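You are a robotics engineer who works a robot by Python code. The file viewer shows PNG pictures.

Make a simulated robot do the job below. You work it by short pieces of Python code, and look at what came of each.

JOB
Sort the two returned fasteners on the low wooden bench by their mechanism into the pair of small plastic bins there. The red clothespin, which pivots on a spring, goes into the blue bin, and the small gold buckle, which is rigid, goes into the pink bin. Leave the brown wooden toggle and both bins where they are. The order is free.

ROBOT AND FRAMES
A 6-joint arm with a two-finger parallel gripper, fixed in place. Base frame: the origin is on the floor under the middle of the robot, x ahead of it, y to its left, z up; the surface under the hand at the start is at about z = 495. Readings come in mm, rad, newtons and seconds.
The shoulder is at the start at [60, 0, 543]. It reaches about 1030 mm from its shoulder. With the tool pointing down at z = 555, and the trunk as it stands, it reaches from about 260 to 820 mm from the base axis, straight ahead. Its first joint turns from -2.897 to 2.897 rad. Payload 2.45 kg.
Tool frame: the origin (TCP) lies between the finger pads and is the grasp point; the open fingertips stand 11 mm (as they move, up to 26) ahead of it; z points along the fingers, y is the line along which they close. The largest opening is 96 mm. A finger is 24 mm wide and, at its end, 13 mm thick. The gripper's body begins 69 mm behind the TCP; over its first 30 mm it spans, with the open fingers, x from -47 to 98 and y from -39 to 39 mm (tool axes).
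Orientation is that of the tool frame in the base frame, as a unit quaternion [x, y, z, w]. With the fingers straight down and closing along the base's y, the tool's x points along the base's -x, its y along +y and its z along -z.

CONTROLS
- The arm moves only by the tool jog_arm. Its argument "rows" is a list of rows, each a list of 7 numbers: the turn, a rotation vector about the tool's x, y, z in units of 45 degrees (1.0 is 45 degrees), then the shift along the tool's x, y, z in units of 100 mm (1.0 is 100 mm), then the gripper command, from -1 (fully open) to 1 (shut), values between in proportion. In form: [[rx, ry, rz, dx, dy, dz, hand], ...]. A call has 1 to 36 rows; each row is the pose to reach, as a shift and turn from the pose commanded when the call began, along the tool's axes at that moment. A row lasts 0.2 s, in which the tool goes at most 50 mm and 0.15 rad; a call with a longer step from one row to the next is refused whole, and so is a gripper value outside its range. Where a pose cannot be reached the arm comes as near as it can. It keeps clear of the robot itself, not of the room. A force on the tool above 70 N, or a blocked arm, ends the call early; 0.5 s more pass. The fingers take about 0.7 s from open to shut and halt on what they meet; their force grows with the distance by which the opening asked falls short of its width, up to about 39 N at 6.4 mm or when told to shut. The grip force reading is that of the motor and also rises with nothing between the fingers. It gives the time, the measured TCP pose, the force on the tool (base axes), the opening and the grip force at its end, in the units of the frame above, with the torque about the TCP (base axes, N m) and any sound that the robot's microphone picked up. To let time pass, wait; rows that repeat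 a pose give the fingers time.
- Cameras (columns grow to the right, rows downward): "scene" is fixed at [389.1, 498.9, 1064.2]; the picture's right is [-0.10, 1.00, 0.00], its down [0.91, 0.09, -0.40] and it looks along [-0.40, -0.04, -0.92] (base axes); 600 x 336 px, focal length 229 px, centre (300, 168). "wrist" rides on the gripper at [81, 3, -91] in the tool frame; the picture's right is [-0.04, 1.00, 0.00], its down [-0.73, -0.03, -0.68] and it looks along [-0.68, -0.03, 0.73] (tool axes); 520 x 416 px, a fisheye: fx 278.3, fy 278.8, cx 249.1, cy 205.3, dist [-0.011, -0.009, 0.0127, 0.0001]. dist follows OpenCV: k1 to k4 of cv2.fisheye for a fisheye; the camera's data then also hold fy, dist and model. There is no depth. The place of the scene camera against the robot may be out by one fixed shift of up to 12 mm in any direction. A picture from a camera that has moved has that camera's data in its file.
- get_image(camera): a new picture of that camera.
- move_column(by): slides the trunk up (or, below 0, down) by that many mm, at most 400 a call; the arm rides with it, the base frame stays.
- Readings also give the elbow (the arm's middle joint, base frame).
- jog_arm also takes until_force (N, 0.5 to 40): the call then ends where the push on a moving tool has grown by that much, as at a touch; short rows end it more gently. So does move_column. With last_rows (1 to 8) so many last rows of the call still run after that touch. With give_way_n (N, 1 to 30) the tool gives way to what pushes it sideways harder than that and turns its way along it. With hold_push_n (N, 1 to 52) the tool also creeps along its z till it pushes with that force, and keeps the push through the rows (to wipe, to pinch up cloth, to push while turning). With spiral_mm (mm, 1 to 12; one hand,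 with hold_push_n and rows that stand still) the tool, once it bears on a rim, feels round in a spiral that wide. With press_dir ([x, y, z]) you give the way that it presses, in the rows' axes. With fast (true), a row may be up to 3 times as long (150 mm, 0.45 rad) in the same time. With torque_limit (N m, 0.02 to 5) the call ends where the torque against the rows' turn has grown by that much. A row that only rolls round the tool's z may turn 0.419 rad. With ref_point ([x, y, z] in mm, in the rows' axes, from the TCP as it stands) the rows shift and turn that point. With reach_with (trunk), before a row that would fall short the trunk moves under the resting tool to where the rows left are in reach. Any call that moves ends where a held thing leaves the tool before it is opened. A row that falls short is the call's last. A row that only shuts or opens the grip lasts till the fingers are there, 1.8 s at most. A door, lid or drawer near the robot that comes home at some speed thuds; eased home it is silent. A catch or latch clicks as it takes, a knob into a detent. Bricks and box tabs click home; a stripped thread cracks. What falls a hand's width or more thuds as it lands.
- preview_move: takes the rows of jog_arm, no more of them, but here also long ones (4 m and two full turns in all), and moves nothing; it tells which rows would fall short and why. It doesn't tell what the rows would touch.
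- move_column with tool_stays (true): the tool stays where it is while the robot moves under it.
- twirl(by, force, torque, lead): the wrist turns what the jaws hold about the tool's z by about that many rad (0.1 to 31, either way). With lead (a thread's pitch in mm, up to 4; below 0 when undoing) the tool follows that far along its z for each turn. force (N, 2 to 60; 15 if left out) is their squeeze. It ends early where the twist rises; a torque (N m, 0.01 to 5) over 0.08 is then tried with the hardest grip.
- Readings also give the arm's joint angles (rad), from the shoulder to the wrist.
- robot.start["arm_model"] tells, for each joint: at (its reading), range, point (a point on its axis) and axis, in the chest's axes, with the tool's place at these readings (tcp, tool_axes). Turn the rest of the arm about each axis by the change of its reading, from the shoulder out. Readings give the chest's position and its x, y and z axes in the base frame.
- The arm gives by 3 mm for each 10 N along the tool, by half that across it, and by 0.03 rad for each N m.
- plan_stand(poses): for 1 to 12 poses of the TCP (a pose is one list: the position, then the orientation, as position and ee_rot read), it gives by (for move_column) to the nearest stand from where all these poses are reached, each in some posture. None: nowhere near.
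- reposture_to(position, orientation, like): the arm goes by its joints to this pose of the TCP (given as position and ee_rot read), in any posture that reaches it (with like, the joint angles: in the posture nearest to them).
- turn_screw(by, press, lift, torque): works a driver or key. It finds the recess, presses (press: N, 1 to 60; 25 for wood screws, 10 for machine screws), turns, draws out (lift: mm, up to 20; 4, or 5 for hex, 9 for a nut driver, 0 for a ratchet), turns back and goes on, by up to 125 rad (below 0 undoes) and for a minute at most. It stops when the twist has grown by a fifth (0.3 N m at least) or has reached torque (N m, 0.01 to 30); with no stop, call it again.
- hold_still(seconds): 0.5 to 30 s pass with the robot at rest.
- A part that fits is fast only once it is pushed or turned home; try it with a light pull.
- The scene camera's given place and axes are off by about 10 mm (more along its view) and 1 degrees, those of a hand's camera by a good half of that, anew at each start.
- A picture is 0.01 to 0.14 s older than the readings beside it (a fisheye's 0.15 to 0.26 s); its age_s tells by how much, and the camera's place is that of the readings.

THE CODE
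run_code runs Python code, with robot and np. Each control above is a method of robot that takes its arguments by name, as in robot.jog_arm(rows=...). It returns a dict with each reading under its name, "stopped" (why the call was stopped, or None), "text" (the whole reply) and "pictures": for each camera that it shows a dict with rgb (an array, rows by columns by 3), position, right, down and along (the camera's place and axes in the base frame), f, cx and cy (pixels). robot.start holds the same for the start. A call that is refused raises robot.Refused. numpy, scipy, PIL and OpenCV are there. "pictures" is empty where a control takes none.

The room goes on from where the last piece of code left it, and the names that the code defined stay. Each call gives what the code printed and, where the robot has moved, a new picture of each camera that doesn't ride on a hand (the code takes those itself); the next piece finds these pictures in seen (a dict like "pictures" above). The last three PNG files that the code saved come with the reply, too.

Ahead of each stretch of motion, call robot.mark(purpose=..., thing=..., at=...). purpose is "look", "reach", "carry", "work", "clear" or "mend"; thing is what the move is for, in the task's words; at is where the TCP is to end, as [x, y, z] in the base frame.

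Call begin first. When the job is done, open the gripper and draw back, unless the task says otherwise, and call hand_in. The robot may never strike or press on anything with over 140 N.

Request:
begin()

```text
The code runs in /workdir/runs/start0.
time: 0.0
position: [220.2, 499.5, 844.6]
ee_rot: [0.0, 1.0, 0.0, 0.0]
contact_force: [-1.0, -0.3, 0.4]
ft_torque: [0.02, -0.01, 0.01]
opening: 96.2
gripper_force: 0.1
joint angles: [-1.262, 0.307, 0.0, 0.997, 0.0, 1.838, 1.262]
elbow: [111.1, 155.6, 924.5]
trunk travel left (down, up): [-78.0, 72.0]
chest position: [1.1, 0.2, 543.9]
chest axes: [[1.0, -0.0002, 0.0], [0.0002, 1.0, -0.0003], [0.0, 0.0003, 1.0]]
at 0 s; pictures: scene
```

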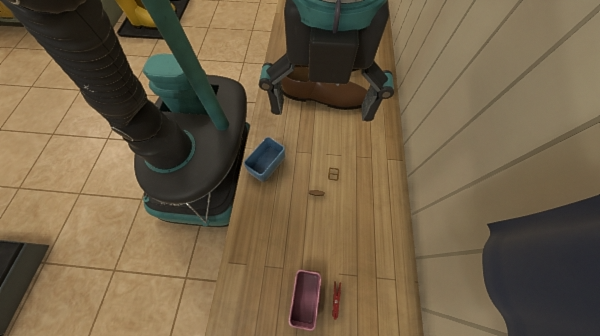

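```python
from PIL import Image
import cv2
s=robot.start
print({k:v for k,v in s.items() if k not in('pictures',)})
sc=s['pictures']['scene']
print({k:v for k,v in sc.items() if k!='rgb'})
w=robot.get_image(camera='wrist')
print(w['text'])
wp=w['pictures']['wrist']
print({k:v for k,v in wp.items() if k!='rgb'})
Image.fromarray(sc['rgb']).crop((200,110,420,336)).resize((1100,1130),Image.BICUBIC).save('sc.png')
Image.fromarray(wp['rgb']).resize((1300,1040),Image.BICUBIC).save('w.png')
```

```text
{'stopped': None, 'text': 'time: 0.0\nposition: [220.2, 499.5, 844.6]\nee_rot: [0.0, 1.0, 0.0, 0.0]\ncontact_force: [-1.0, -0.3, 0.4]\nft_torque: [0.02, -0.01, 0.01]\nopening: 96.2\ngripper_force: 0.1\njoint angles: [-1.262, 0.307, 0.0, 0.997, 0.0, 1.838, 1.262]\nelbow: [111.1, 155.6, 924.5]\ntrunk travel left (down, up): [-78.0, 72.0]\nchest position: [1.1, 0.2, 543.9]\nchest axes: [[1.0, -0.0002, 0.0], [0.0002, 1.0, -0.0003], [0.0, 0.0003, 1.0]]', 'time': 0.0, 'position': [220.2, 499.5, 844.6], 'ee_rot': [0.0, 1.0, 0.0, 0.0], 'contact_force': [-1.0, -0.3, 0.4], 'ft_torque': [0.02, -0.01, 0.01], 'opening': 96.2, 'gripper_force': 0.1, 'joint angles': [-1.262, 0.307, 0.0, 0.997, 0.0, 1.838, 1.262], 'elbow': [111.1, 155.6, 924.5], 'trunk travel left (down, up)': [-78.0, 72.0], 'chest position': [1.1, 0.2, 543.9], 'chest axes': [[1.0, -0.0002, 0.0], [0.0002, 1.0, -0.0003], [0.0, 0.0003, 1.0]], 'arm_model': {'at': [-1.26152, 0.30718, 0.0, 0.99728, 0.0, 1.83713, 1.26187], 'range': [[-2.86234, 2.86234], [-1.46608, 2.05949], [0.0, 0.0], [0.03491, 2.56563], [-2.86234, 2.86234], [-2.00713, 2.00713], [-3.00197, 3.00197]], 'point': [[60.0, -0.1, -174.9], [60.0, -0.2, 0.1], [71.5, 35.7, 119.0], [109.9, 155.9, 384.5], [142.7, 258.7, 455.6], [219.4, 498.7, 524.3], [219.4, 498.7, 454.3]], 'axis':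 [[0.0, 0.0003, -1.0], [-0.9526, 0.3043, 0.0001], [0.0, 0.0, 0.0], [-0.9526, 0.3043, 0.0001], [0.2936, 0.9189, 0.2635], [-0.9526, 0.3043, 0.0], [0.0, 0.0002, -1.0]], 'slides': [False, False, False, False, False, False, False], 'tcp': [219.4, 498.7, 302.7], 'tool_axes': [[-1.0, 0.0003, 0.0], [0.0003, 1.0, 0.0002], [0.0, 0.0002, -1.0]]}}
{'position': array([ 389.1,  498.9, 1064.2]), 'right': array([-0.0963,  0.9953,  0.    ]), 'down': array([ 0.9108,  0.0881, -0.4033]), 'along': array([-0.4014, -0.0388, -0.9151]), 'f': 228.8, 'cx': 300.0, 'cy': 168.0, 'age_s': 0.091}
taken
{'position': array([139.5, 502.1, 935.7]), 'right': array([ 0.0392,  0.9993, -0.0011]), 'down': array([ 0.7345, -0.0281,  0.6781]), 'along': array([ 0.6775, -0.0274, -0.7349]), 'f': 278.3, 'cx': 249.1, 'cy': 205.3, 'fy': 278.8, 'dist': array([-0.011 , -0.009 ,  0.0127,  0.0001]), 'model': 'fisheye', 'age_s': 0.236}
at 0 s; pictures: sc.png, w.png
```

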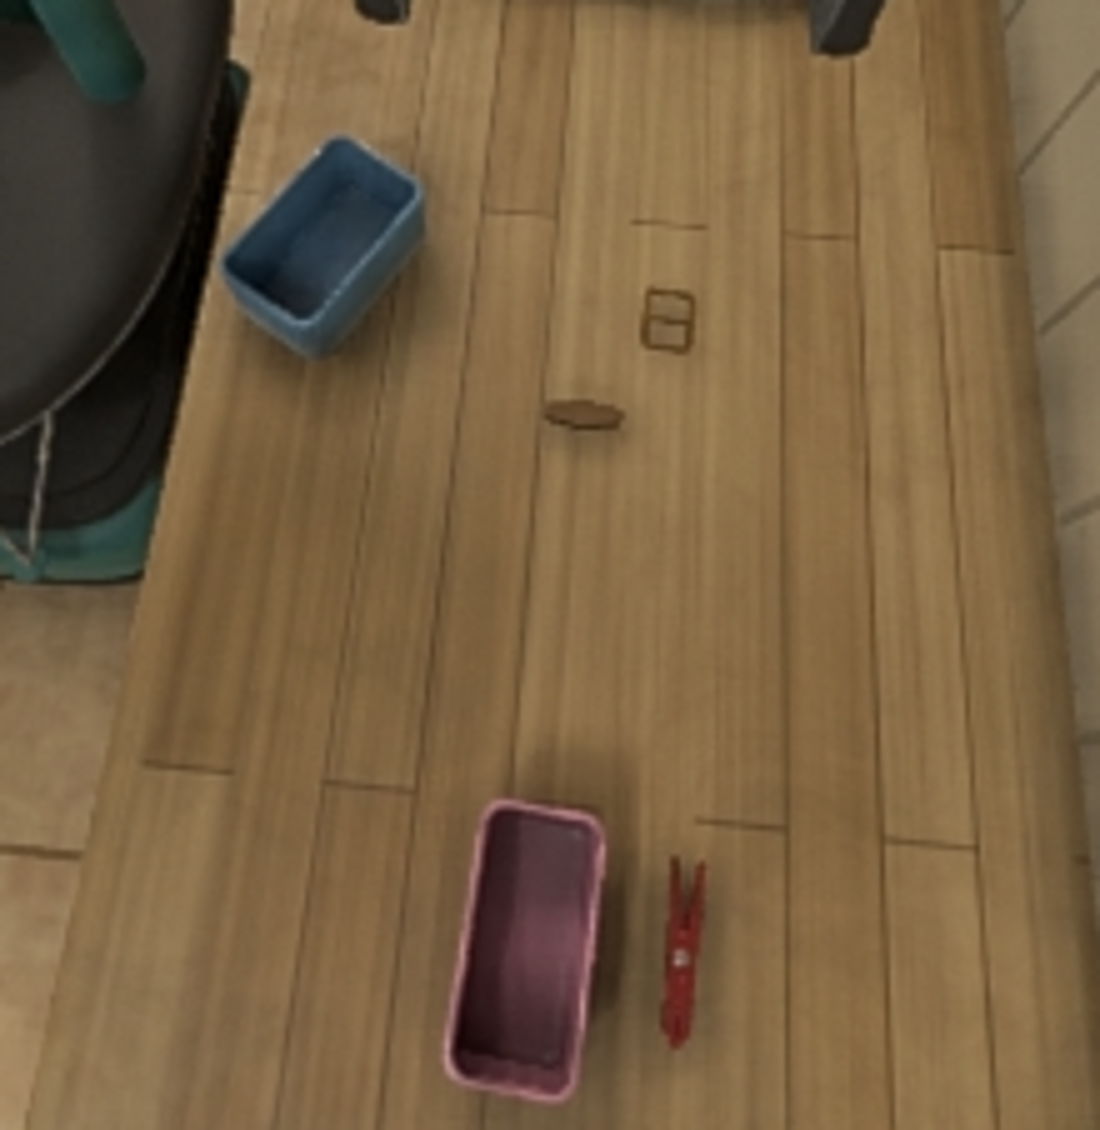

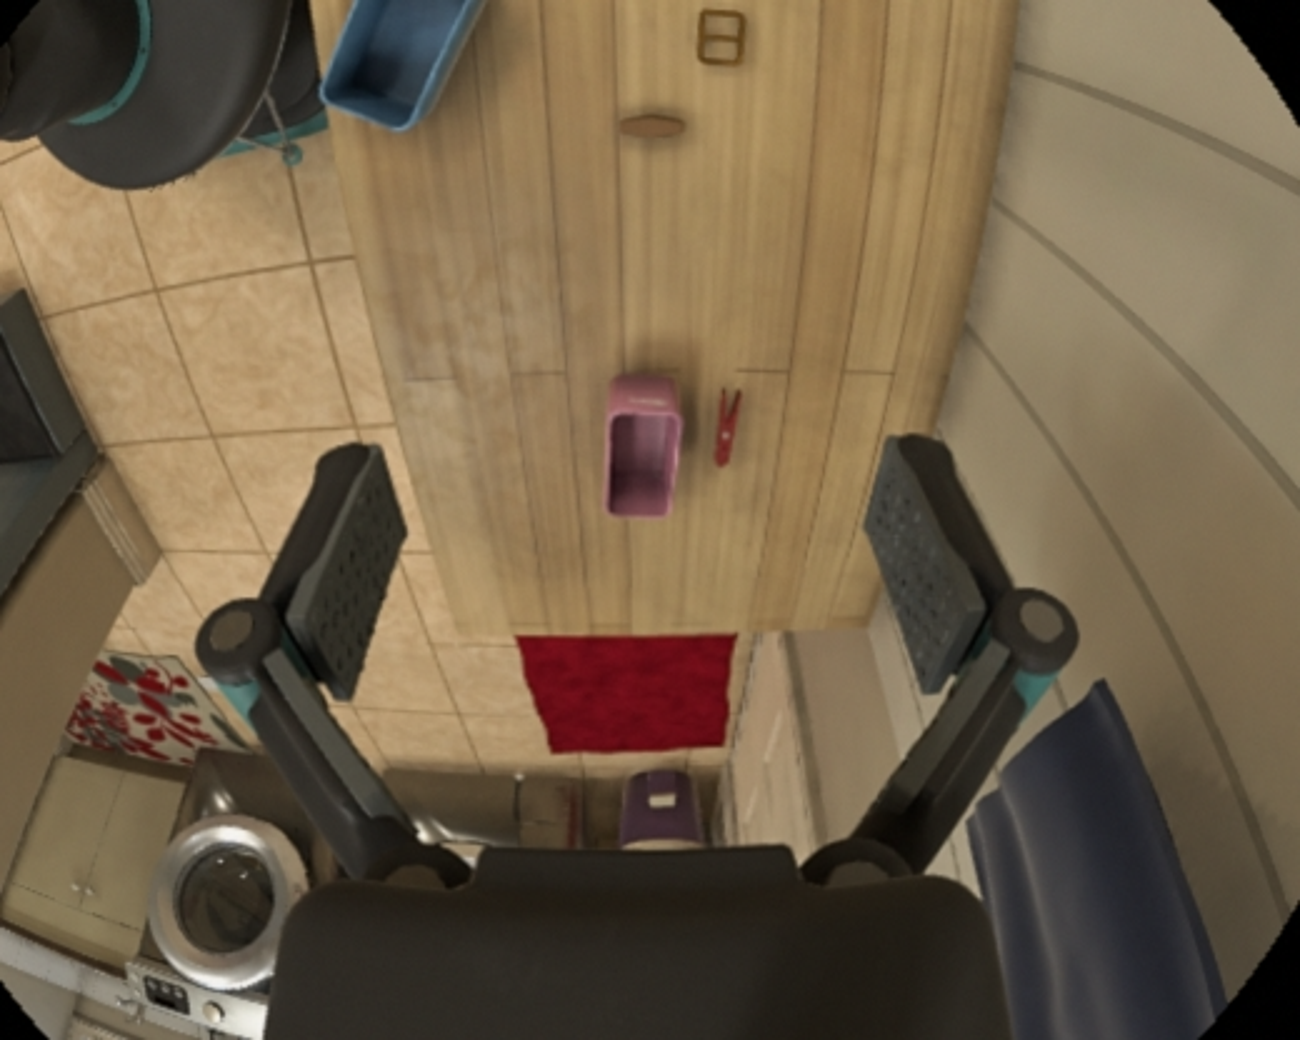

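```python
from scipy.spatial.transform import Rotation as R, Slerp
def ray(c,u,v):
    if c.get('model')=='fisheye':
        K=np.array([[c['f'],0,c['cx']],[0,c['fy'],c['cy']],[0,0,1]])
        p=cv2.fisheye.undistortPoints(np.array([[[u,v]]],float),K,np.array(c['dist'],float))[0,0]
    else: p=[(u-c['cx'])/c['f'],(v-c['cy'])/c['f']]
    d=p[0]*np.array(c['right'])+p[1]*np.array(c['down'])+np.array(c['along'])
    return np.array(c['position'],float),d/np.linalg.norm(d)
def onz(c,u,v,z):
    o,d=ray(c,u,v); return o+d*(z-o[2])/d[2]
def proj(c,P):
    q=np.array(P,float)-np.array(c['position']); x,y,z=q@np.array(c['right']),q@np.array(c['down']),q@np.array(c['along'])
    if c.get('model')=='fisheye':
        r=np.hypot(x,y); t=np.arctan2(r,z); k=c['dist']; td=t*(1+k[0]*t**2+k[1]*t**4+k[2]*t**6+k[3]*t**8)
        return np.array([c['cx']+c['f']*td*x/r,c['cy']+c['fy']*td*y/r])
    return np.array([c['cx']+c['f']*x/z,c['cy']+c['f']*y/z])
def tri(*obs):
    A=np.zeros((3,3));b=np.zeros(3);rs=[ray(*o) for o in obs]
    for o,d in rs:
        M=np.eye(3)-np.outer(d,d);A+=M;b+=M@o
    P=np.linalg.solve(A,b)
    return P.round(1),[round(float(np.linalg.norm(np.cross(P-o,d))),1) for o,d in rs]
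def crop(c,box,k,name):
    im=Image.fromarray(c['rgb']).crop(box); im.resize((im.width*k,im.height*k),Image.BICUBIC).save(name)
S=lambda x,y:(sc,200+x/5-.5,110+y/5-.5)
W=lambda x,y:(wp,x/2.5-.5,y/2.5-.5)
pts={'buckle':(S(668,320),W(721,38)),'toggle':(S(584,414),W(652,126)),'pinspring':(S(681,959),W(725,436)),'pinnose':(S(676,1046),W(721,466)),'pintailL':(S(675,857),W(724,389)),'pintailR':(S(703,860),W(740,391)),
'pinkTL':(S(487,800),W(609,414)),'pinkTR':(S(603,815),W(682,414)),'pinkBL':(S(447,1080),W(606,517)),'pinkBR':(S(570,1102),W(670,517)),
'blueL':(S(222,265),W(322,97)),'blueB':(S(305,328),W(405,128)),'seam':(S(786,828),W(788,372)),'seam2':(S(415,789),W(565,374))}
for k,(a,b) in pts.items():
    print(k,tri(a,b),onz(*a,497).round(1),onz(*b,497).round(1))
crop(wp,(230,135,320,225),12,'w1.png')
crop(wp,(235,0,325,70),12,'w2.png')
crop(sc,(235,125,355,205),10,'s2.png')
```

```text
buckle (array([162.9, 557. , 532. ]), [3.6, 3.6]) [147.8 564.7 497. ] [165.  557.8 497. ]
toggle (array([215.9, 518.2, 531.7]), [3.8, 3.8]) [204.6 523.5 497. ] [222.3 515.5 497. ]
pinspring (array([442.5, 570.7, 526.1]), [6.7, 6.7]) [445.4 581.7 497. ] [463.3 568.3 497. ]
pinnose (array([473.3, 569.8, 523. ]), [7.0, 7.0]) [477.4 580.6 497. ] [493.5 566.6 497. ]
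pintailL (array([405.5, 568.4, 519.7]), [6.1, 6.1]) [406.2 577.7 497. ] [419.5 565.4 497. ]
pintailR (array([405.5, 579.6, 522.7]), [6.3, 6.3]) [406.2 590.1 497. ] [421.5 577.7 497. ]
pinkTL (array([390.6, 487.6, 569. ]), [5.3, 5.3]) [391.1 492.1 497. ] [439.5 478.4 497. ]
pinkTR (array([391.8, 533.8, 569.7]), [5.0, 5.0]) [392.3 544.8 497. ] [441.5 534.1 497. ]
pinkBL (array([485.4, 481.4, 563.1]), [6.4, 6.4]) [498.6 486.3 497. ] [546.3 470.1 497. ]
pinkBR (array([488.2, 527.6, 562.1]), [5.7, 5.7]) [501.3 537.8 497. ] [548.4 525.3 497. ]
blueL (array([171.4, 342.9, 571.9]), [1.1, 1.1]) [138.7 320.4 497. ] [177.7 308.7 497. ]
blueB (array([198.1, 386. , 568.4]), [1.8, 1.8]) [171.1 371.8 497. ] [209.2 361.2 497. ]
seam (array([389.9, 613.8, 522.8]), [7.0, 7.0]) [389.7 626.9 497. ] [404.9 613.1 497. ]
seam2 (array([389.3, 455.6, 519.2]), [4.9, 4.9]) [389.8 459.  497. ] [402.4 448.  497. ]
at 0 s; pictures: w1.png, w2.png, s2.png
```

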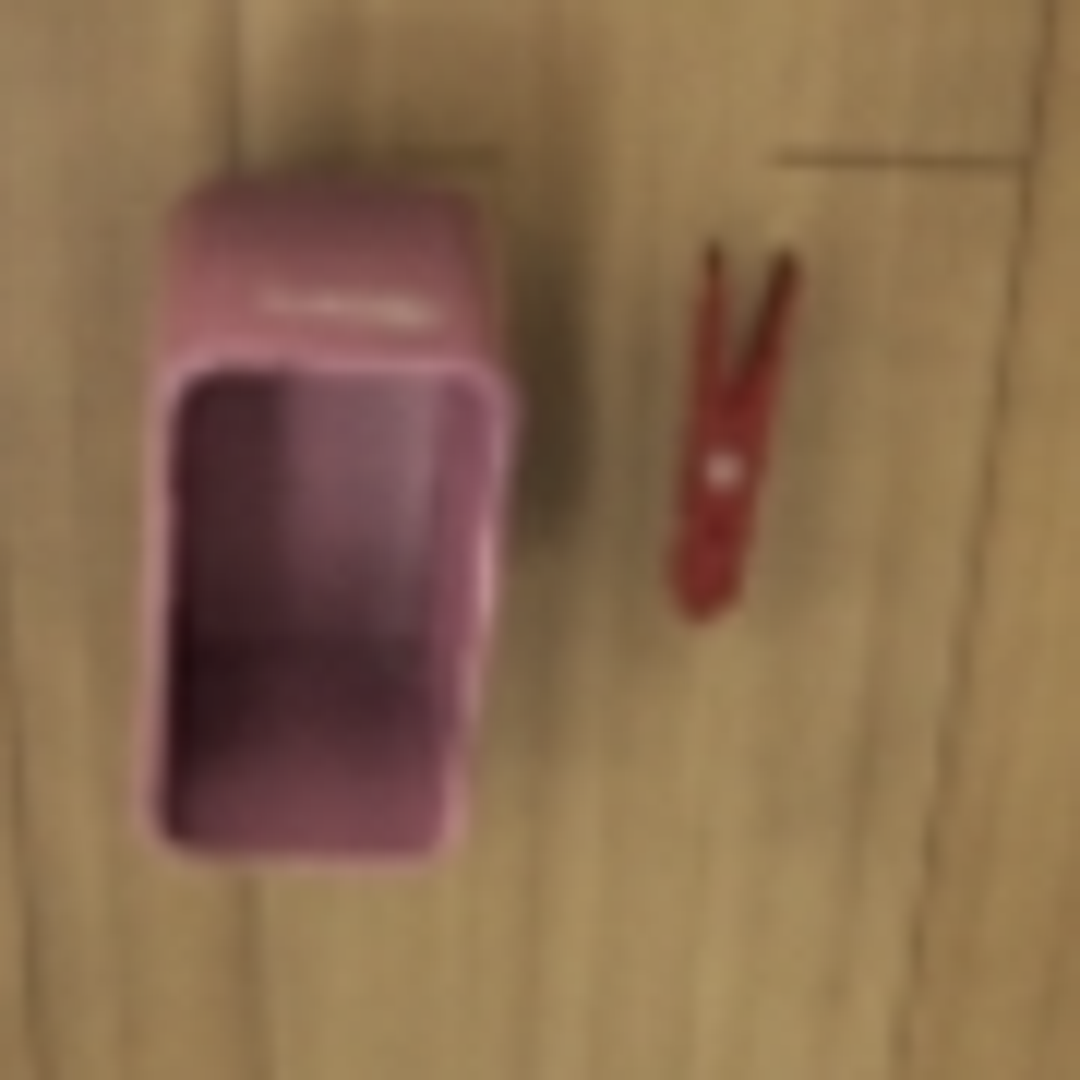

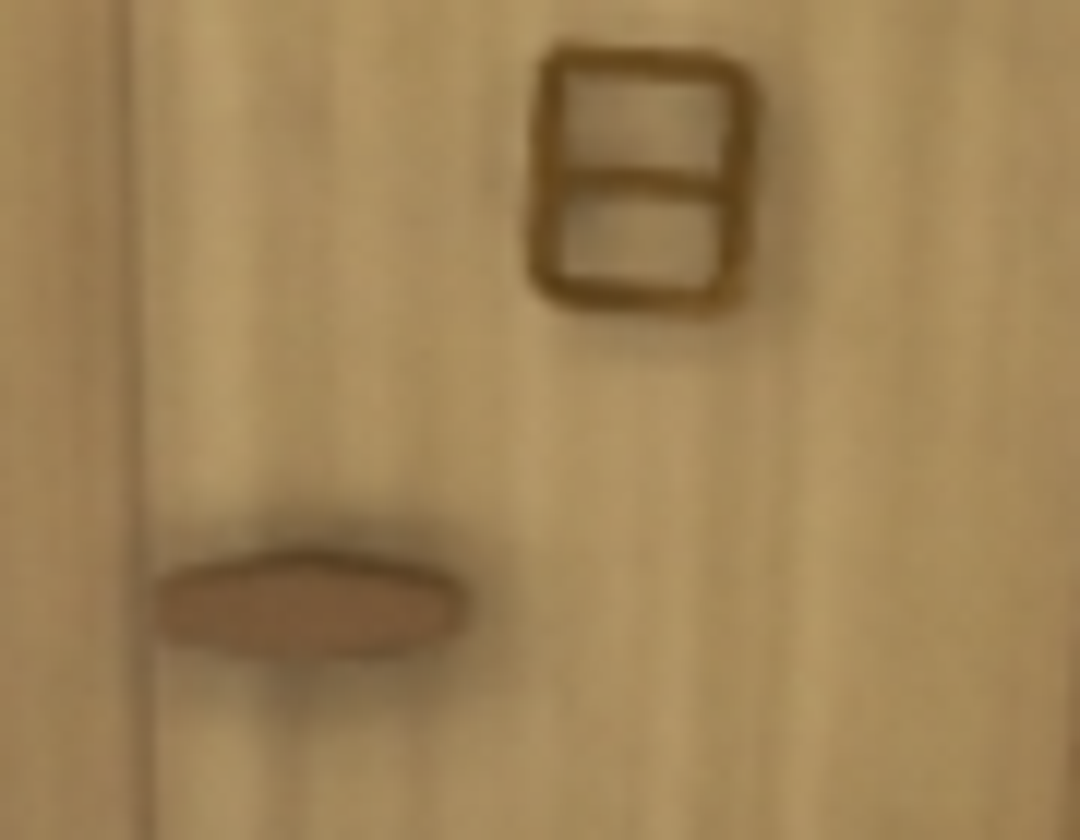

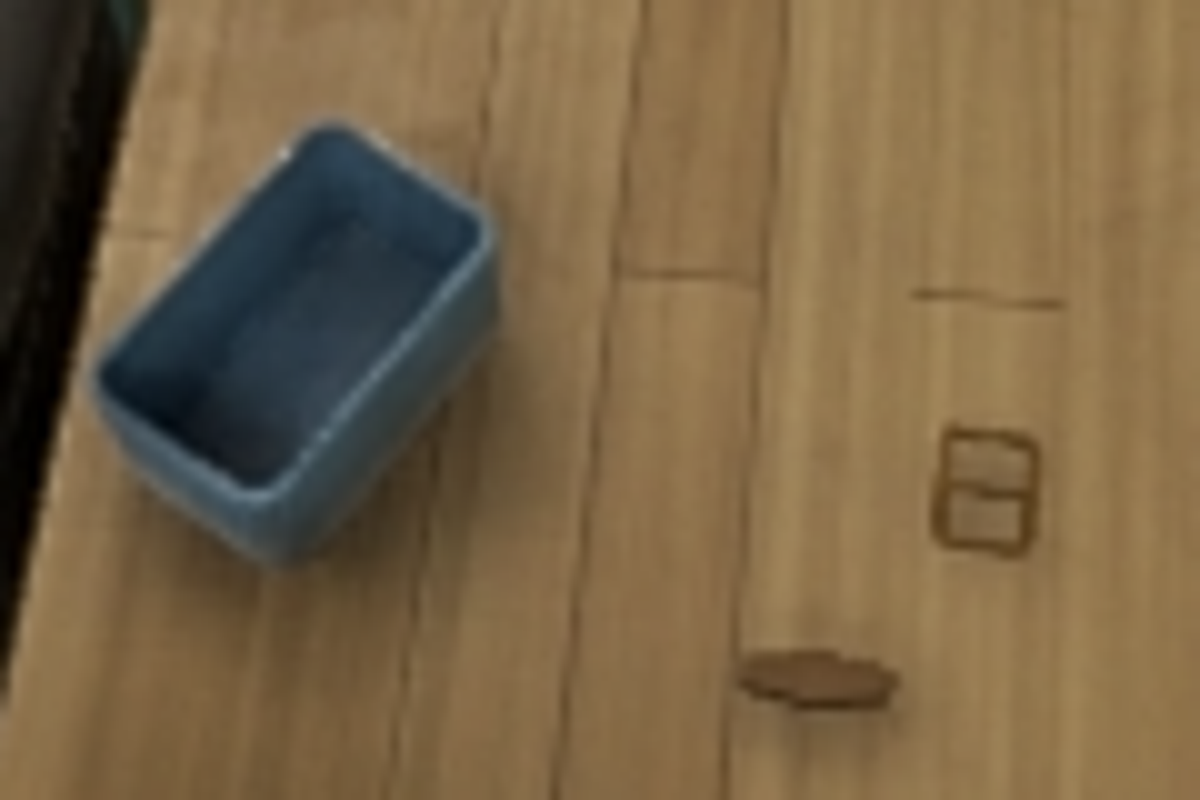

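```python
print('cloth',tri((sc,487,224),W(1102,680)), tri((sc,483,285),W(970,820)))
print('wall foot',[onz(*W(*p),495).round(0) for p in [(1012,60),(965,320),(935,430)]])
B=lambda x,y:(wp,235+x/12-.5,0+y/12-.5)
c=[onz(*B(*p),498) for p in [(553,57),(745,70),(730,303),(540,288)]]
print(np.round(c,1),np.mean(c,0))
for i in range(4):
    d=c[(i+1)%4]-c[i];print(np.linalg.norm(d),np.degrees(np.arctan2(d[1],d[0])))
crop(wp,(70,165,190,295),8,'f1.png')
crop(wp,(325,165,445,295),8,'f2.png')
crop(sc,(245,0,410,130),7,'f3.png')
```

```text
cloth (array([331.8, 677. , 827.4]), [6.5, 6.5]) (array([388.9, 637.6, 852.8]), [10.4, 10.4])
wall foot [array([157., 752., 495.]), array([357., 750., 495.]), array([460., 748., 495.])]
[[148.4 547.  498. ]
 [149.5 570.6 498. ]
 [180.9 568.9 498. ]
 [179.4 545.1 498. ]] [164.53073237 557.91112571 498.        ]
23.594198695661778 87.52686996779835
31.44922505069449 -3.1495060816047866
23.819307751891177 -93.5614353063256
31.000279131047883 176.43253520560154
at 0 s; pictures: f1.png, f2.png, f3.png
```

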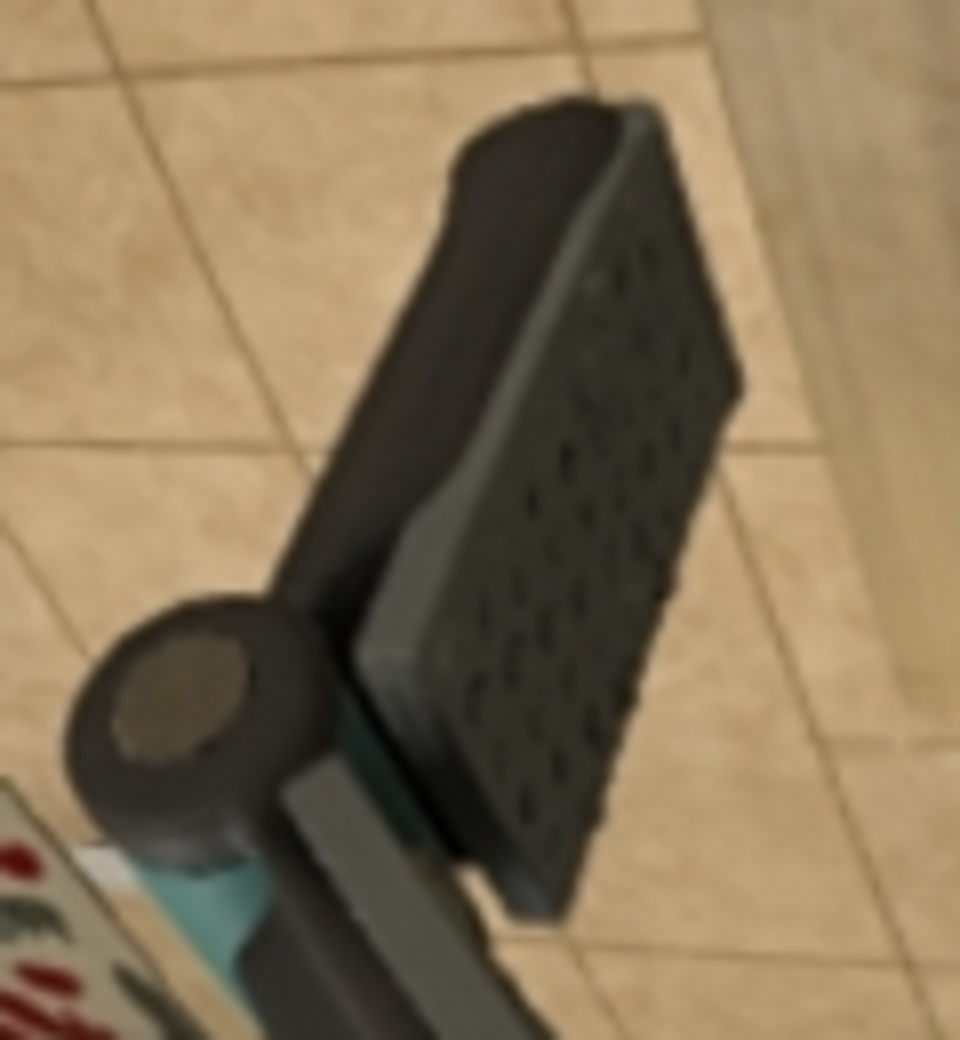

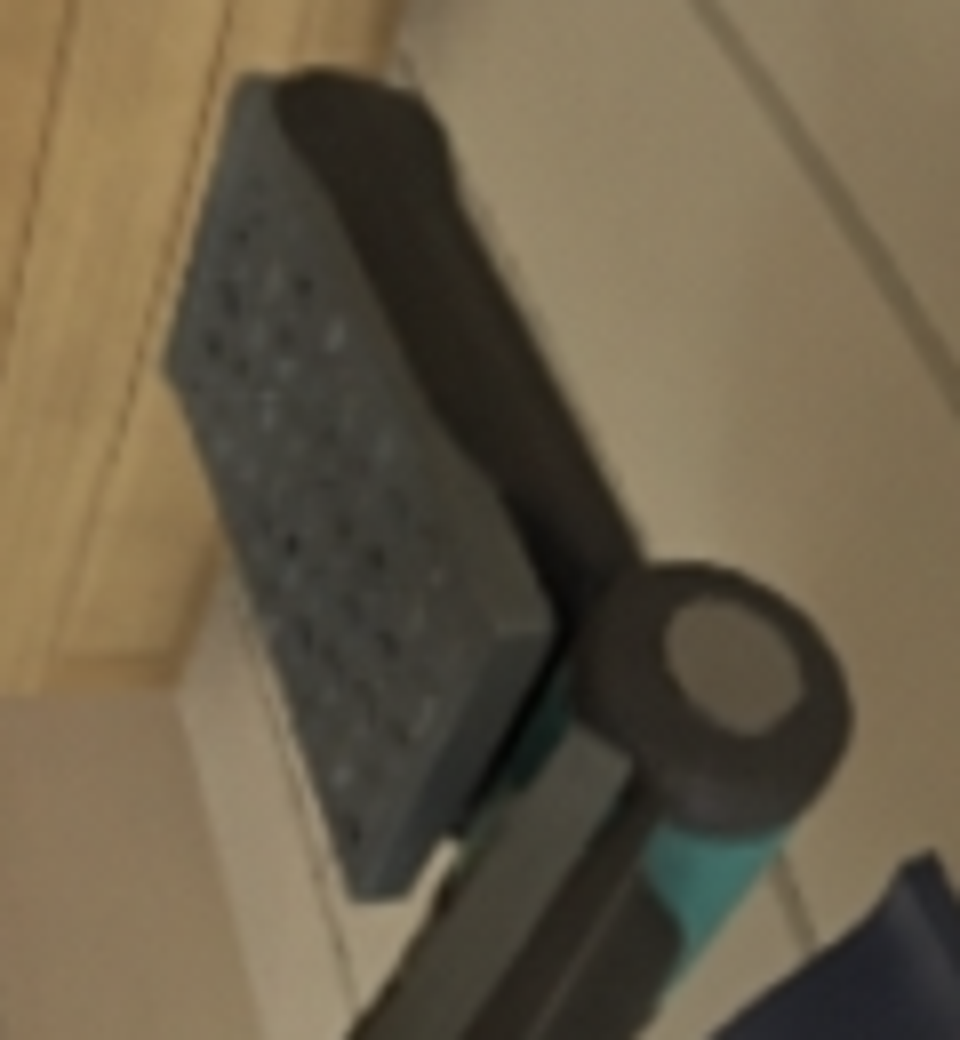

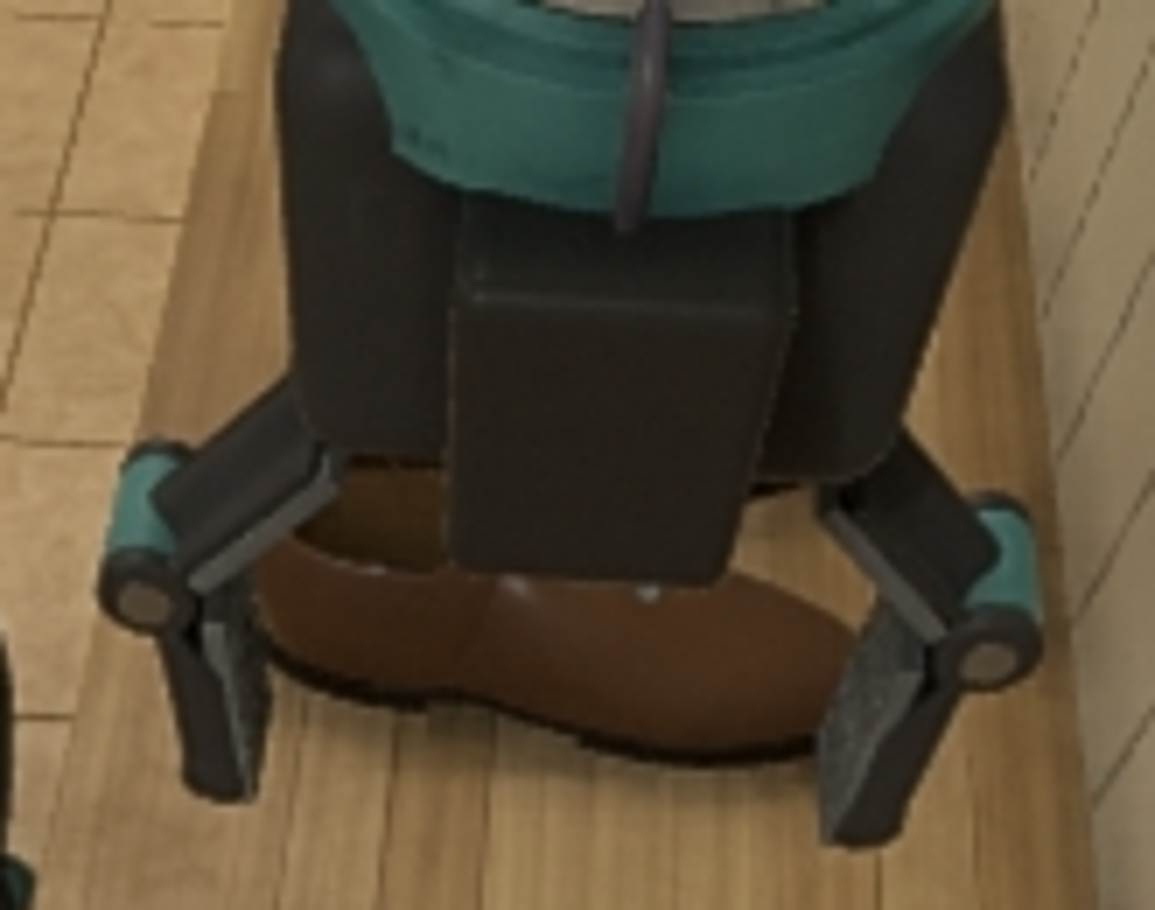

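```python
T0=np.array(s['position']);R0=R.from_quat(s['ee_rot']).as_matrix()
def totool(c,T,Rm):
    d=dict(c);d['position']=Rm.T@(np.array(c['position'])-T)
    for k in('right','down','along'):d[k]=Rm.T@np.array(c[k])
    return d
wt=totool(wp,T0,R0)
def ony(c,u,v,y):
    o,d=ray(c,u,v); return o+d*(y-o[1])/d[1]
FL=[(70+x/8-.5,165+y/8-.5) for x,y in [(660,105),(745,392),(412,660),(565,920)]]
FR=[(325+x/8-.5,165+y/8-.5) for x,y in [(240,76),(163,368),(500,634),(354,902)]]
for a,b in zip(FL,FR): print(ony(wt,*a,-48.1).round(1),ony(wt,*b,48.1).round(1))
for p in [(487,224),(484,240),(482,260),(482,285),(490,305),(507,335),(520,219),(560,212),(599,204)]:
    print(p,onz(sc,*p,820).round(0),onz(sc,*p,860).round(0))
def Rz(deg): return R.from_euler('z',deg,degrees=True)*R.from_quat([0,1,0,0])
def g_of(w): return float(np.clip(1-2*w/96.,-1,1))
cmd={'p':T0.copy(),'yaw':0.,'g':-1.}
def torows(P,Y,G,base=None):
    base=base or cmd
    Rb=Rz(base['yaw']);rows=[]
    for p,y,g in zip(P,Y,G):
        rv=(Rb.inv()*Rz(y)).as_rotvec()/(np.pi/4)
        d=Rb.inv().apply(np.array(p)-base['p'])/100
        rows.append([*map(float,rv),*map(float,d),float(g)])
    return rows
from scipy.interpolate import PchipInterpolator
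def path(wps,g=None,step=40,rstep=7.5,gspan=(0.,0.7),nmin=3):
    # wps: list of (x,y,z,yaw); smooth curve through them, eased at the ends
    Q=np.array([[*cmd['p'],cmd['yaw']]]+[list(w) for w in wps],float)
    cost=lambda D:np.maximum(np.linalg.norm(D[:,:3],axis=1)/step,np.abs(D[:,3])/rstep)
    t=np.r_[0,np.cumsum(cost(np.diff(Q,axis=0))+1e-6)]
    f=PchipInterpolator(t,Q);tt=np.linspace(0,t[-1],600);q=f(tt)
    L=np.r_[0,np.cumsum(cost(np.diff(q,axis=0))+1e-9)]
    n=nmin
    while True:
        v=np.minimum(1,np.minimum(np.arange(1,n+1),np.arange(n,0,-1))/2.5)
        if v.sum()/v.max()>=L[-1] and v.sum()>=L[-1]:break
        n+=1
    q=f(np.interp(np.cumsum(v)/v.sum()*L[-1],L,tt))
    g=cmd['g'] if g is None else g
    a=np.clip((np.arange(1,n+1)/n-gspan[0])/(gspan[1]-gspan[0]),0,1)
    return q,cmd['g']+(g-cmd['g'])*a
def go(wps,g=None,prev=False,kw={},**k):
    q,G=path(wps,g,**k);rows=torows(q[:,:3],q[:,3],G)
    if prev: return robot.preview_move(rows=rows)
    r=robot.jog_arm(rows=rows,**kw)
    cmd.update(p=q[-1,:3].copy(),yaw=float(q[-1,3]),g=float(G[-1]))
    if r['stopped']: cmd['p']=np.array(r['position'])
    global last;last=r
    print(r['text']);return r
shots=[(wp,s)]
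def shot(name='w.png'):
    c=robot.get_image(camera='wrist')['pictures']['wrist'];shots.append((c,last))
    Image.fromarray(c['rgb']).resize((1300,1040),Image.BICUBIC).save(name);return c
print(go([(163,558,600,87)],g=g_of(56),prev=True)['text'])
print(robot.plan_stand(poses=[[163,558,518,*Rz(87).as_quat()],[455,505,530,*Rz(87).as_quat()],[460,570,520,*Rz(0).as_quat()],[130,380,540,*Rz(-33).as_quat()]])['text'])
```

```text
[  4.4 -48.1  13.6] [ 7.4 48.1  7.6]
[-19.  -48.1  12.4] [-16.4  48.1   8.2]
[  6.8 -48.1 -31.8] [  9.   48.1 -35.2]
[-15.5 -48.1 -31.8] [-13.6  48.1 -34.4]
(487, 224) [327. 691. 820.] [337. 659. 860.]
(484, 240) [344. 684. 820.] [351. 654. 860.]
(482, 260) [364. 678. 820.] [368. 648. 860.]
(482, 285) [386. 673. 820.] [387. 644. 860.]
(490, 305) [403. 676. 820.] [400. 647. 860.]
(507, 335) [425. 686. 820.] [419. 655. 860.]
(520, 219) [318. 727. 820.] [330. 689. 860.]
(560, 212) [307. 772. 820.] [320. 727. 860.]
(599, 204) [293. 817. 820.] [309. 765. 860.]
every row is in reach
by: 0.0
at 0 s; pictures: scene
```

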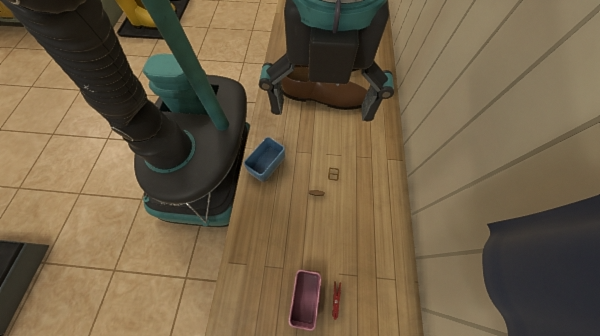

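```python
robot.mark(purpose='reach',thing='small gold buckle',at=[159,558,520])
r=go([(159,558,580,87)],g=g_of(54))
w1=shot()
```

```text
time: 3.3
position: [157.8, 557.8, 580.2]
ee_rot: [-0.687, 0.726, -0.002, 0.001]
contact_force: [0.9, 0.4, -0.1]
ft_torque: [-0.01, 0.0, 0.06]
opening: 54.0
gripper_force: 0.0
joint angles: [-1.396, 0.391, 0.0, 1.569, -0.003, 1.18, -0.117]
elbow: [94.8, 196.6, 913.1]
joints allow a turn about the tool's z of: [3.142, -2.793]
trunk travel left (down, up): [-78.0, 72.0]
chest position: [1.1, 0.2, 544.0]
chest axes: [[1.0, 0.0, 0.0], [0.0, 1.0, -0.0003], [0.0, 0.0003, 1.0]]
at 3 s; pictures: scene, w.png
```

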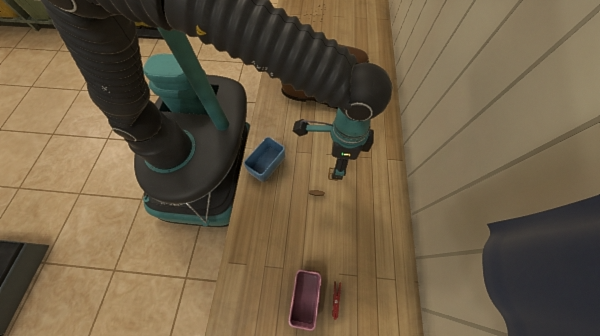

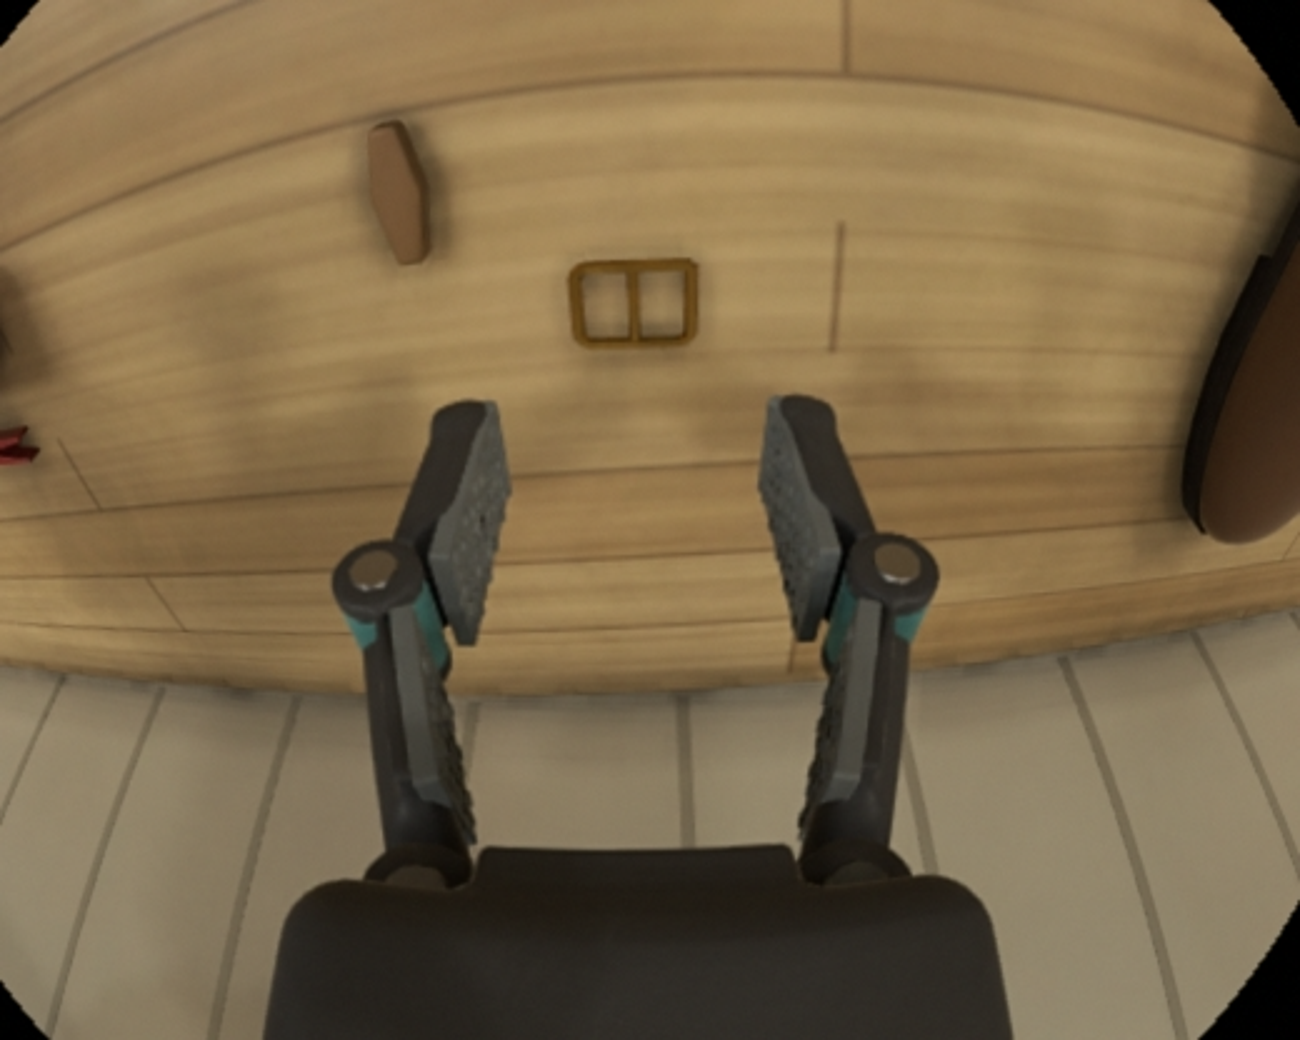

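```python
from scipy.optimize import least_squares
w_=lambda x,y:(x/2.5-.5,y/2.5-.5)
s_=lambda x,y:(200+x/5-.5,110+y/5-.5)
b_=lambda x,y:(235+x/12-.5,y/12-.5)
s2_=lambda x,y:(235+x/10-.5,125+y/10-.5)
# name: (height above bench or None, {view:pixel})
obs={
'b1':(2,{0:b_(553,57),1:w_(690,265),'s':s2_(950,430)}),
'b2':(2,{0:b_(745,70),1:w_(689,339),'s':s2_(1036,441)}),
'b3':(2,{0:b_(730,303),1:w_(581,342),'s':s2_(1025,553)}),
'b4':(2,{0:b_(540,288),1:w_(576,269),'s':s2_(939,543)}),
'tog':(8,{0:b_(311,610),1:w_(396,195),'s':s2_(818,677)}),
'seamA':(0,{0:w_(788,372),1:w_(101,508),'s':s_(786,828)}),
'seamB':(0,{0:w_(846,372),1:w_(147,577),'s':s_(884,841)}),
'seamC':(0,{0:w_(893,374),1:w_(186,630),'s':s_(976,847)}),
'seamD':(0,{1:w_(847,73),'s':s2_(763,277)}),
'seamE':(0,{1:w_(842,222),'s':s2_(912,292)}),
'seamF':(0,{1:w_(833,352),'s':s2_(1064,305)}),
'seamG':(0,{0:w_(565,374),'s':s_(415,789)}),
'spring':(9,{0:(230+721/12-.5,135+470/12-.5),'s':s_(681,959)}),
'blueL':(None,{0:w_(324,96),'s':s2_(97,380)}),
'blueB':(None,{0:w_(403,126),'s':s2_(255,497)}),
'pinkTL':(None,{0:w_(611,416),'s':s_(491,806)}),
'pinkTR':(None,{0:w_(679,416),'s':s_(598,819)}),
'pinkBL':(None,{0:w_(608,514),'s':s_(452,1076)}),
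'pinkBR':(None,{0:w_(668,514),'s':s_(566,1095)}),
}
fing=[(96.2,FL,FR),(54,[w_(*p) for p in[(495,403),(512,490),(443,563),(475,643)]],[w_(*p) for p in[(769,399),(758,484),(825,555),(798,638)]])]
def adj(c,d):
    e=dict(c);Rm=R.from_rotvec(d[3:6]).as_matrix();e['position']=np.array(c['position'])+d[:3]
    for k in('right','down','along'):e[k]=Rm@np.array(c[k])
    return e
def wcam(i,d):
    c,r=shots[i];T=np.array(r['position']);Rm=R.from_quat(r['ee_rot']).as_matrix()
    e=adj(totool(c,T,Rm),d);e['position']=T+Rm@e['position']
    for k in('right','down','along'):e[k]=Rm@e[k]
    return e
def fit(zprior=(495,4)):
    names=list(obs);x0=[*[0]*12,495,11.5,45,11,24]
    for n in names:
        h,o=obs[n];k=list(o)[0];x0+=list(onz(sc if k=='s' else shots[k][0],*o[k],495+(45 if h is None else h)))
    def res(x):
        e=[*(x[:3]/5),*(x[3:6]/.01),*(x[6:9]/12),*(x[9:12]/.017),(x[12]-zprior[0])/zprior[1],(x[13]-11.5)/1,(x[15]-11)/.7]
        cams={i:wcam(i,x[:6]) for i in range(len(shots))};cams['s']=adj(sc,x[6:12]);ct=adj(wt,x[:6])
        for j,(w,L,Rr) in enumerate(fing):
            for sg,pp in((-1,L),(1,Rr)):
                for (a,b),p in zip([(1,0),(-1,0),(1,1),(-1,1)],pp):
                    e+=list((proj(ct,[a*x[13],sg*w/2,x[15+j]-b*x[14]])-p)/1.2)
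        for i,n in enumerate(names):
            P=x[17+3*i:20+3*i];h,o=obs[n]
            if h is not None:e.append((P[2]-x[12]-h)/(.2 if h==0 else 1.5))
            for k,p in o.items():e+=list((proj(cams[k],P)-p)/.6)
        return np.array(e)
    f=least_squares(res,np.array(x0,float),loss='soft_l1',x_scale='jac');x=f.x
    print('rms',np.sqrt(np.mean(f.fun**2)),'wrist',x[:6].round(3),'scene',x[6:12].round(3),'z',x[12:17].round(1))
    for i,n in enumerate(names):print(n,x[17+3*i:20+3*i].round(1))
    return x
X=fit()
c1=wcam(1,X[:6])
c=[onz(c1,*obs[n][1][1],X[12]+2) for n in('b1','b2','b3','b4')];print(np.mean(c,0))
for i in range(4):
    d=c[(i+1)%4]-c[i];print(np.linalg.norm(d),np.degrees(np.arctan2(d[1],d[0])))
crop(w1,(160,85,350,270),6,'w1.png')
```

```text
rms 0.7020421755241044 wrist [ 3.739e+00 -1.781e+00  9.340e-01  1.000e-03  6.000e-03 -1.100e-02] scene [ 5.671e+00 -6.539e+00 -6.211e+00 -7.000e-03 -5.000e-03 -9.000e-03] z [489.4  11.   42.4  10.9  23.3]
b1 [141.8 545.8 491.7]
b2 [143.  569.3 491.5]
b3 [174.5 567.8 491.4]
b4 [173.2 544.5 491.5]
tog [216.5 514.3 498. ]
seamA [399.6 615.8 489.4]
seamB [399.8 660.7 489.4]
seamC [399.6 700.5 489.4]
seamD [ 98.6 492.3 489.4]
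seamE [ 98.9 534.8 489.4]
seamF [ 98.9 576.9 489.4]
seamG [398.7 448.2 489.4]
spring [453.5 569.4 498. ]
blueL [169.  329.9 544.7]
blueB [195.8 373.6 542.1]
pinkTL [401.2 483.7 544.6]
pinkTR [402.1 528.8 544.7]
pinkBL [496.2 477.5 538.4]
pinkBR [498.6 522.5 537. ]
[158.14003601 556.97284555 491.38919949]
23.445734856796772 87.08015759484474
31.49267598133763 -2.7607654148763294
23.243082519051814 -93.31429514610737
31.333886839868914 177.61161657596318
at 3 s; pictures: w1.png
```

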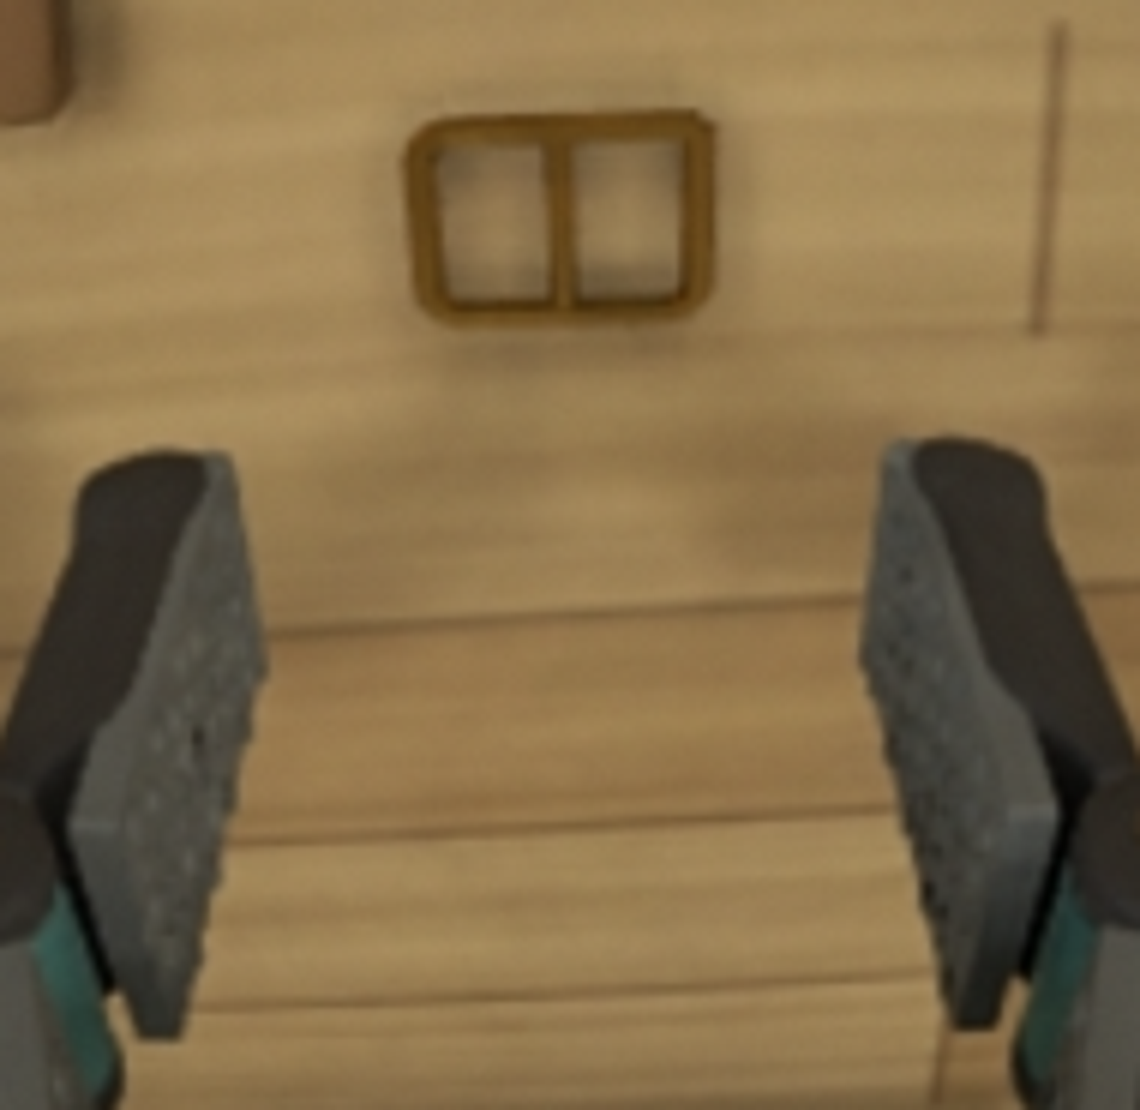

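```python
robot.mark(purpose='reach',thing='small gold buckle',at=[158.5,557,515])
r=go([(158.8,557,526,87)],g=g_of(46),step=25)
def line(dz,n,g=None,**kw):
    global last
    g=cmd['g'] if g is None else g
    rows=[[0,0,0,0,0,-dz*(i+1)/n/100,g] for i in range(n)]
    r=robot.jog_arm(rows=rows,**kw);cmd['p']=cmd['p']+[0,0,dz];cmd['g']=g
    if r['stopped']:cmd['p'][2]=r['position'][2]
    last=r;print(r['stopped']);print(r['text']);return r
r=line(-15,10,until_force=4)
w2=shot()
```

```text
time: 4.7
position: [158.4, 557.7, 527.2]
ee_rot: [-0.687, 0.727, -0.003, -0.001]
contact_force: [-0.6, 0.0, -0.3]
ft_torque: [0.0, -0.02, -0.02]
opening: 44.6
gripper_force: 0.1
joint angles: [-1.398, 0.435, 0.0, 1.651, -0.003, 1.058, -0.117]
elbow: [96.0, 206.7, 900.8]
joints allow a turn about the tool's z of: [3.142, -2.793]
trunk travel left (down, up): [-78.0, 72.0]
chest position: [1.1, 0.2, 544.0]
chest axes: [[1.0, 0.0, 0.0], [0.0, 1.0, -0.0004], [0.0, 0.0004, 1.0]]
stopped in row 7: the force on the tool changed by as much as was asked; the commanded pose now lies on the row's line, as far along as the tool got
time: 6.6
position: [159.0, 557.4, 520.5]
ee_rot: [-0.688, 0.726, -0.003, 0.0]
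contact_force: [-0.5, -0.1, 1.5]
ft_torque: [-0.02, 0.05, 0.03]
opening: 44.6
gripper_force: 0.1
joint angles: [-1.396, 0.442, 0.0, 1.66, -0.003, 1.042, -0.117]
elbow: [97.9, 211.1, 902.7]
joints allow a turn about the tool's z of: [3.142, -2.793]
trunk travel left (down, up): [-78.0, 72.0]
chest position: [1.1, 0.2, 543.9]
chest axes: [[1.0, 0.0, 0.0], [0.0, 1.0, -0.0003], [0.0, 0.0003, 1.0]]
stopped in row 7: the force on the tool changed by as much as was asked; the commanded pose now lies on the row's line, as far along as the tool got
at 7 s; pictures: scene, w.png
```

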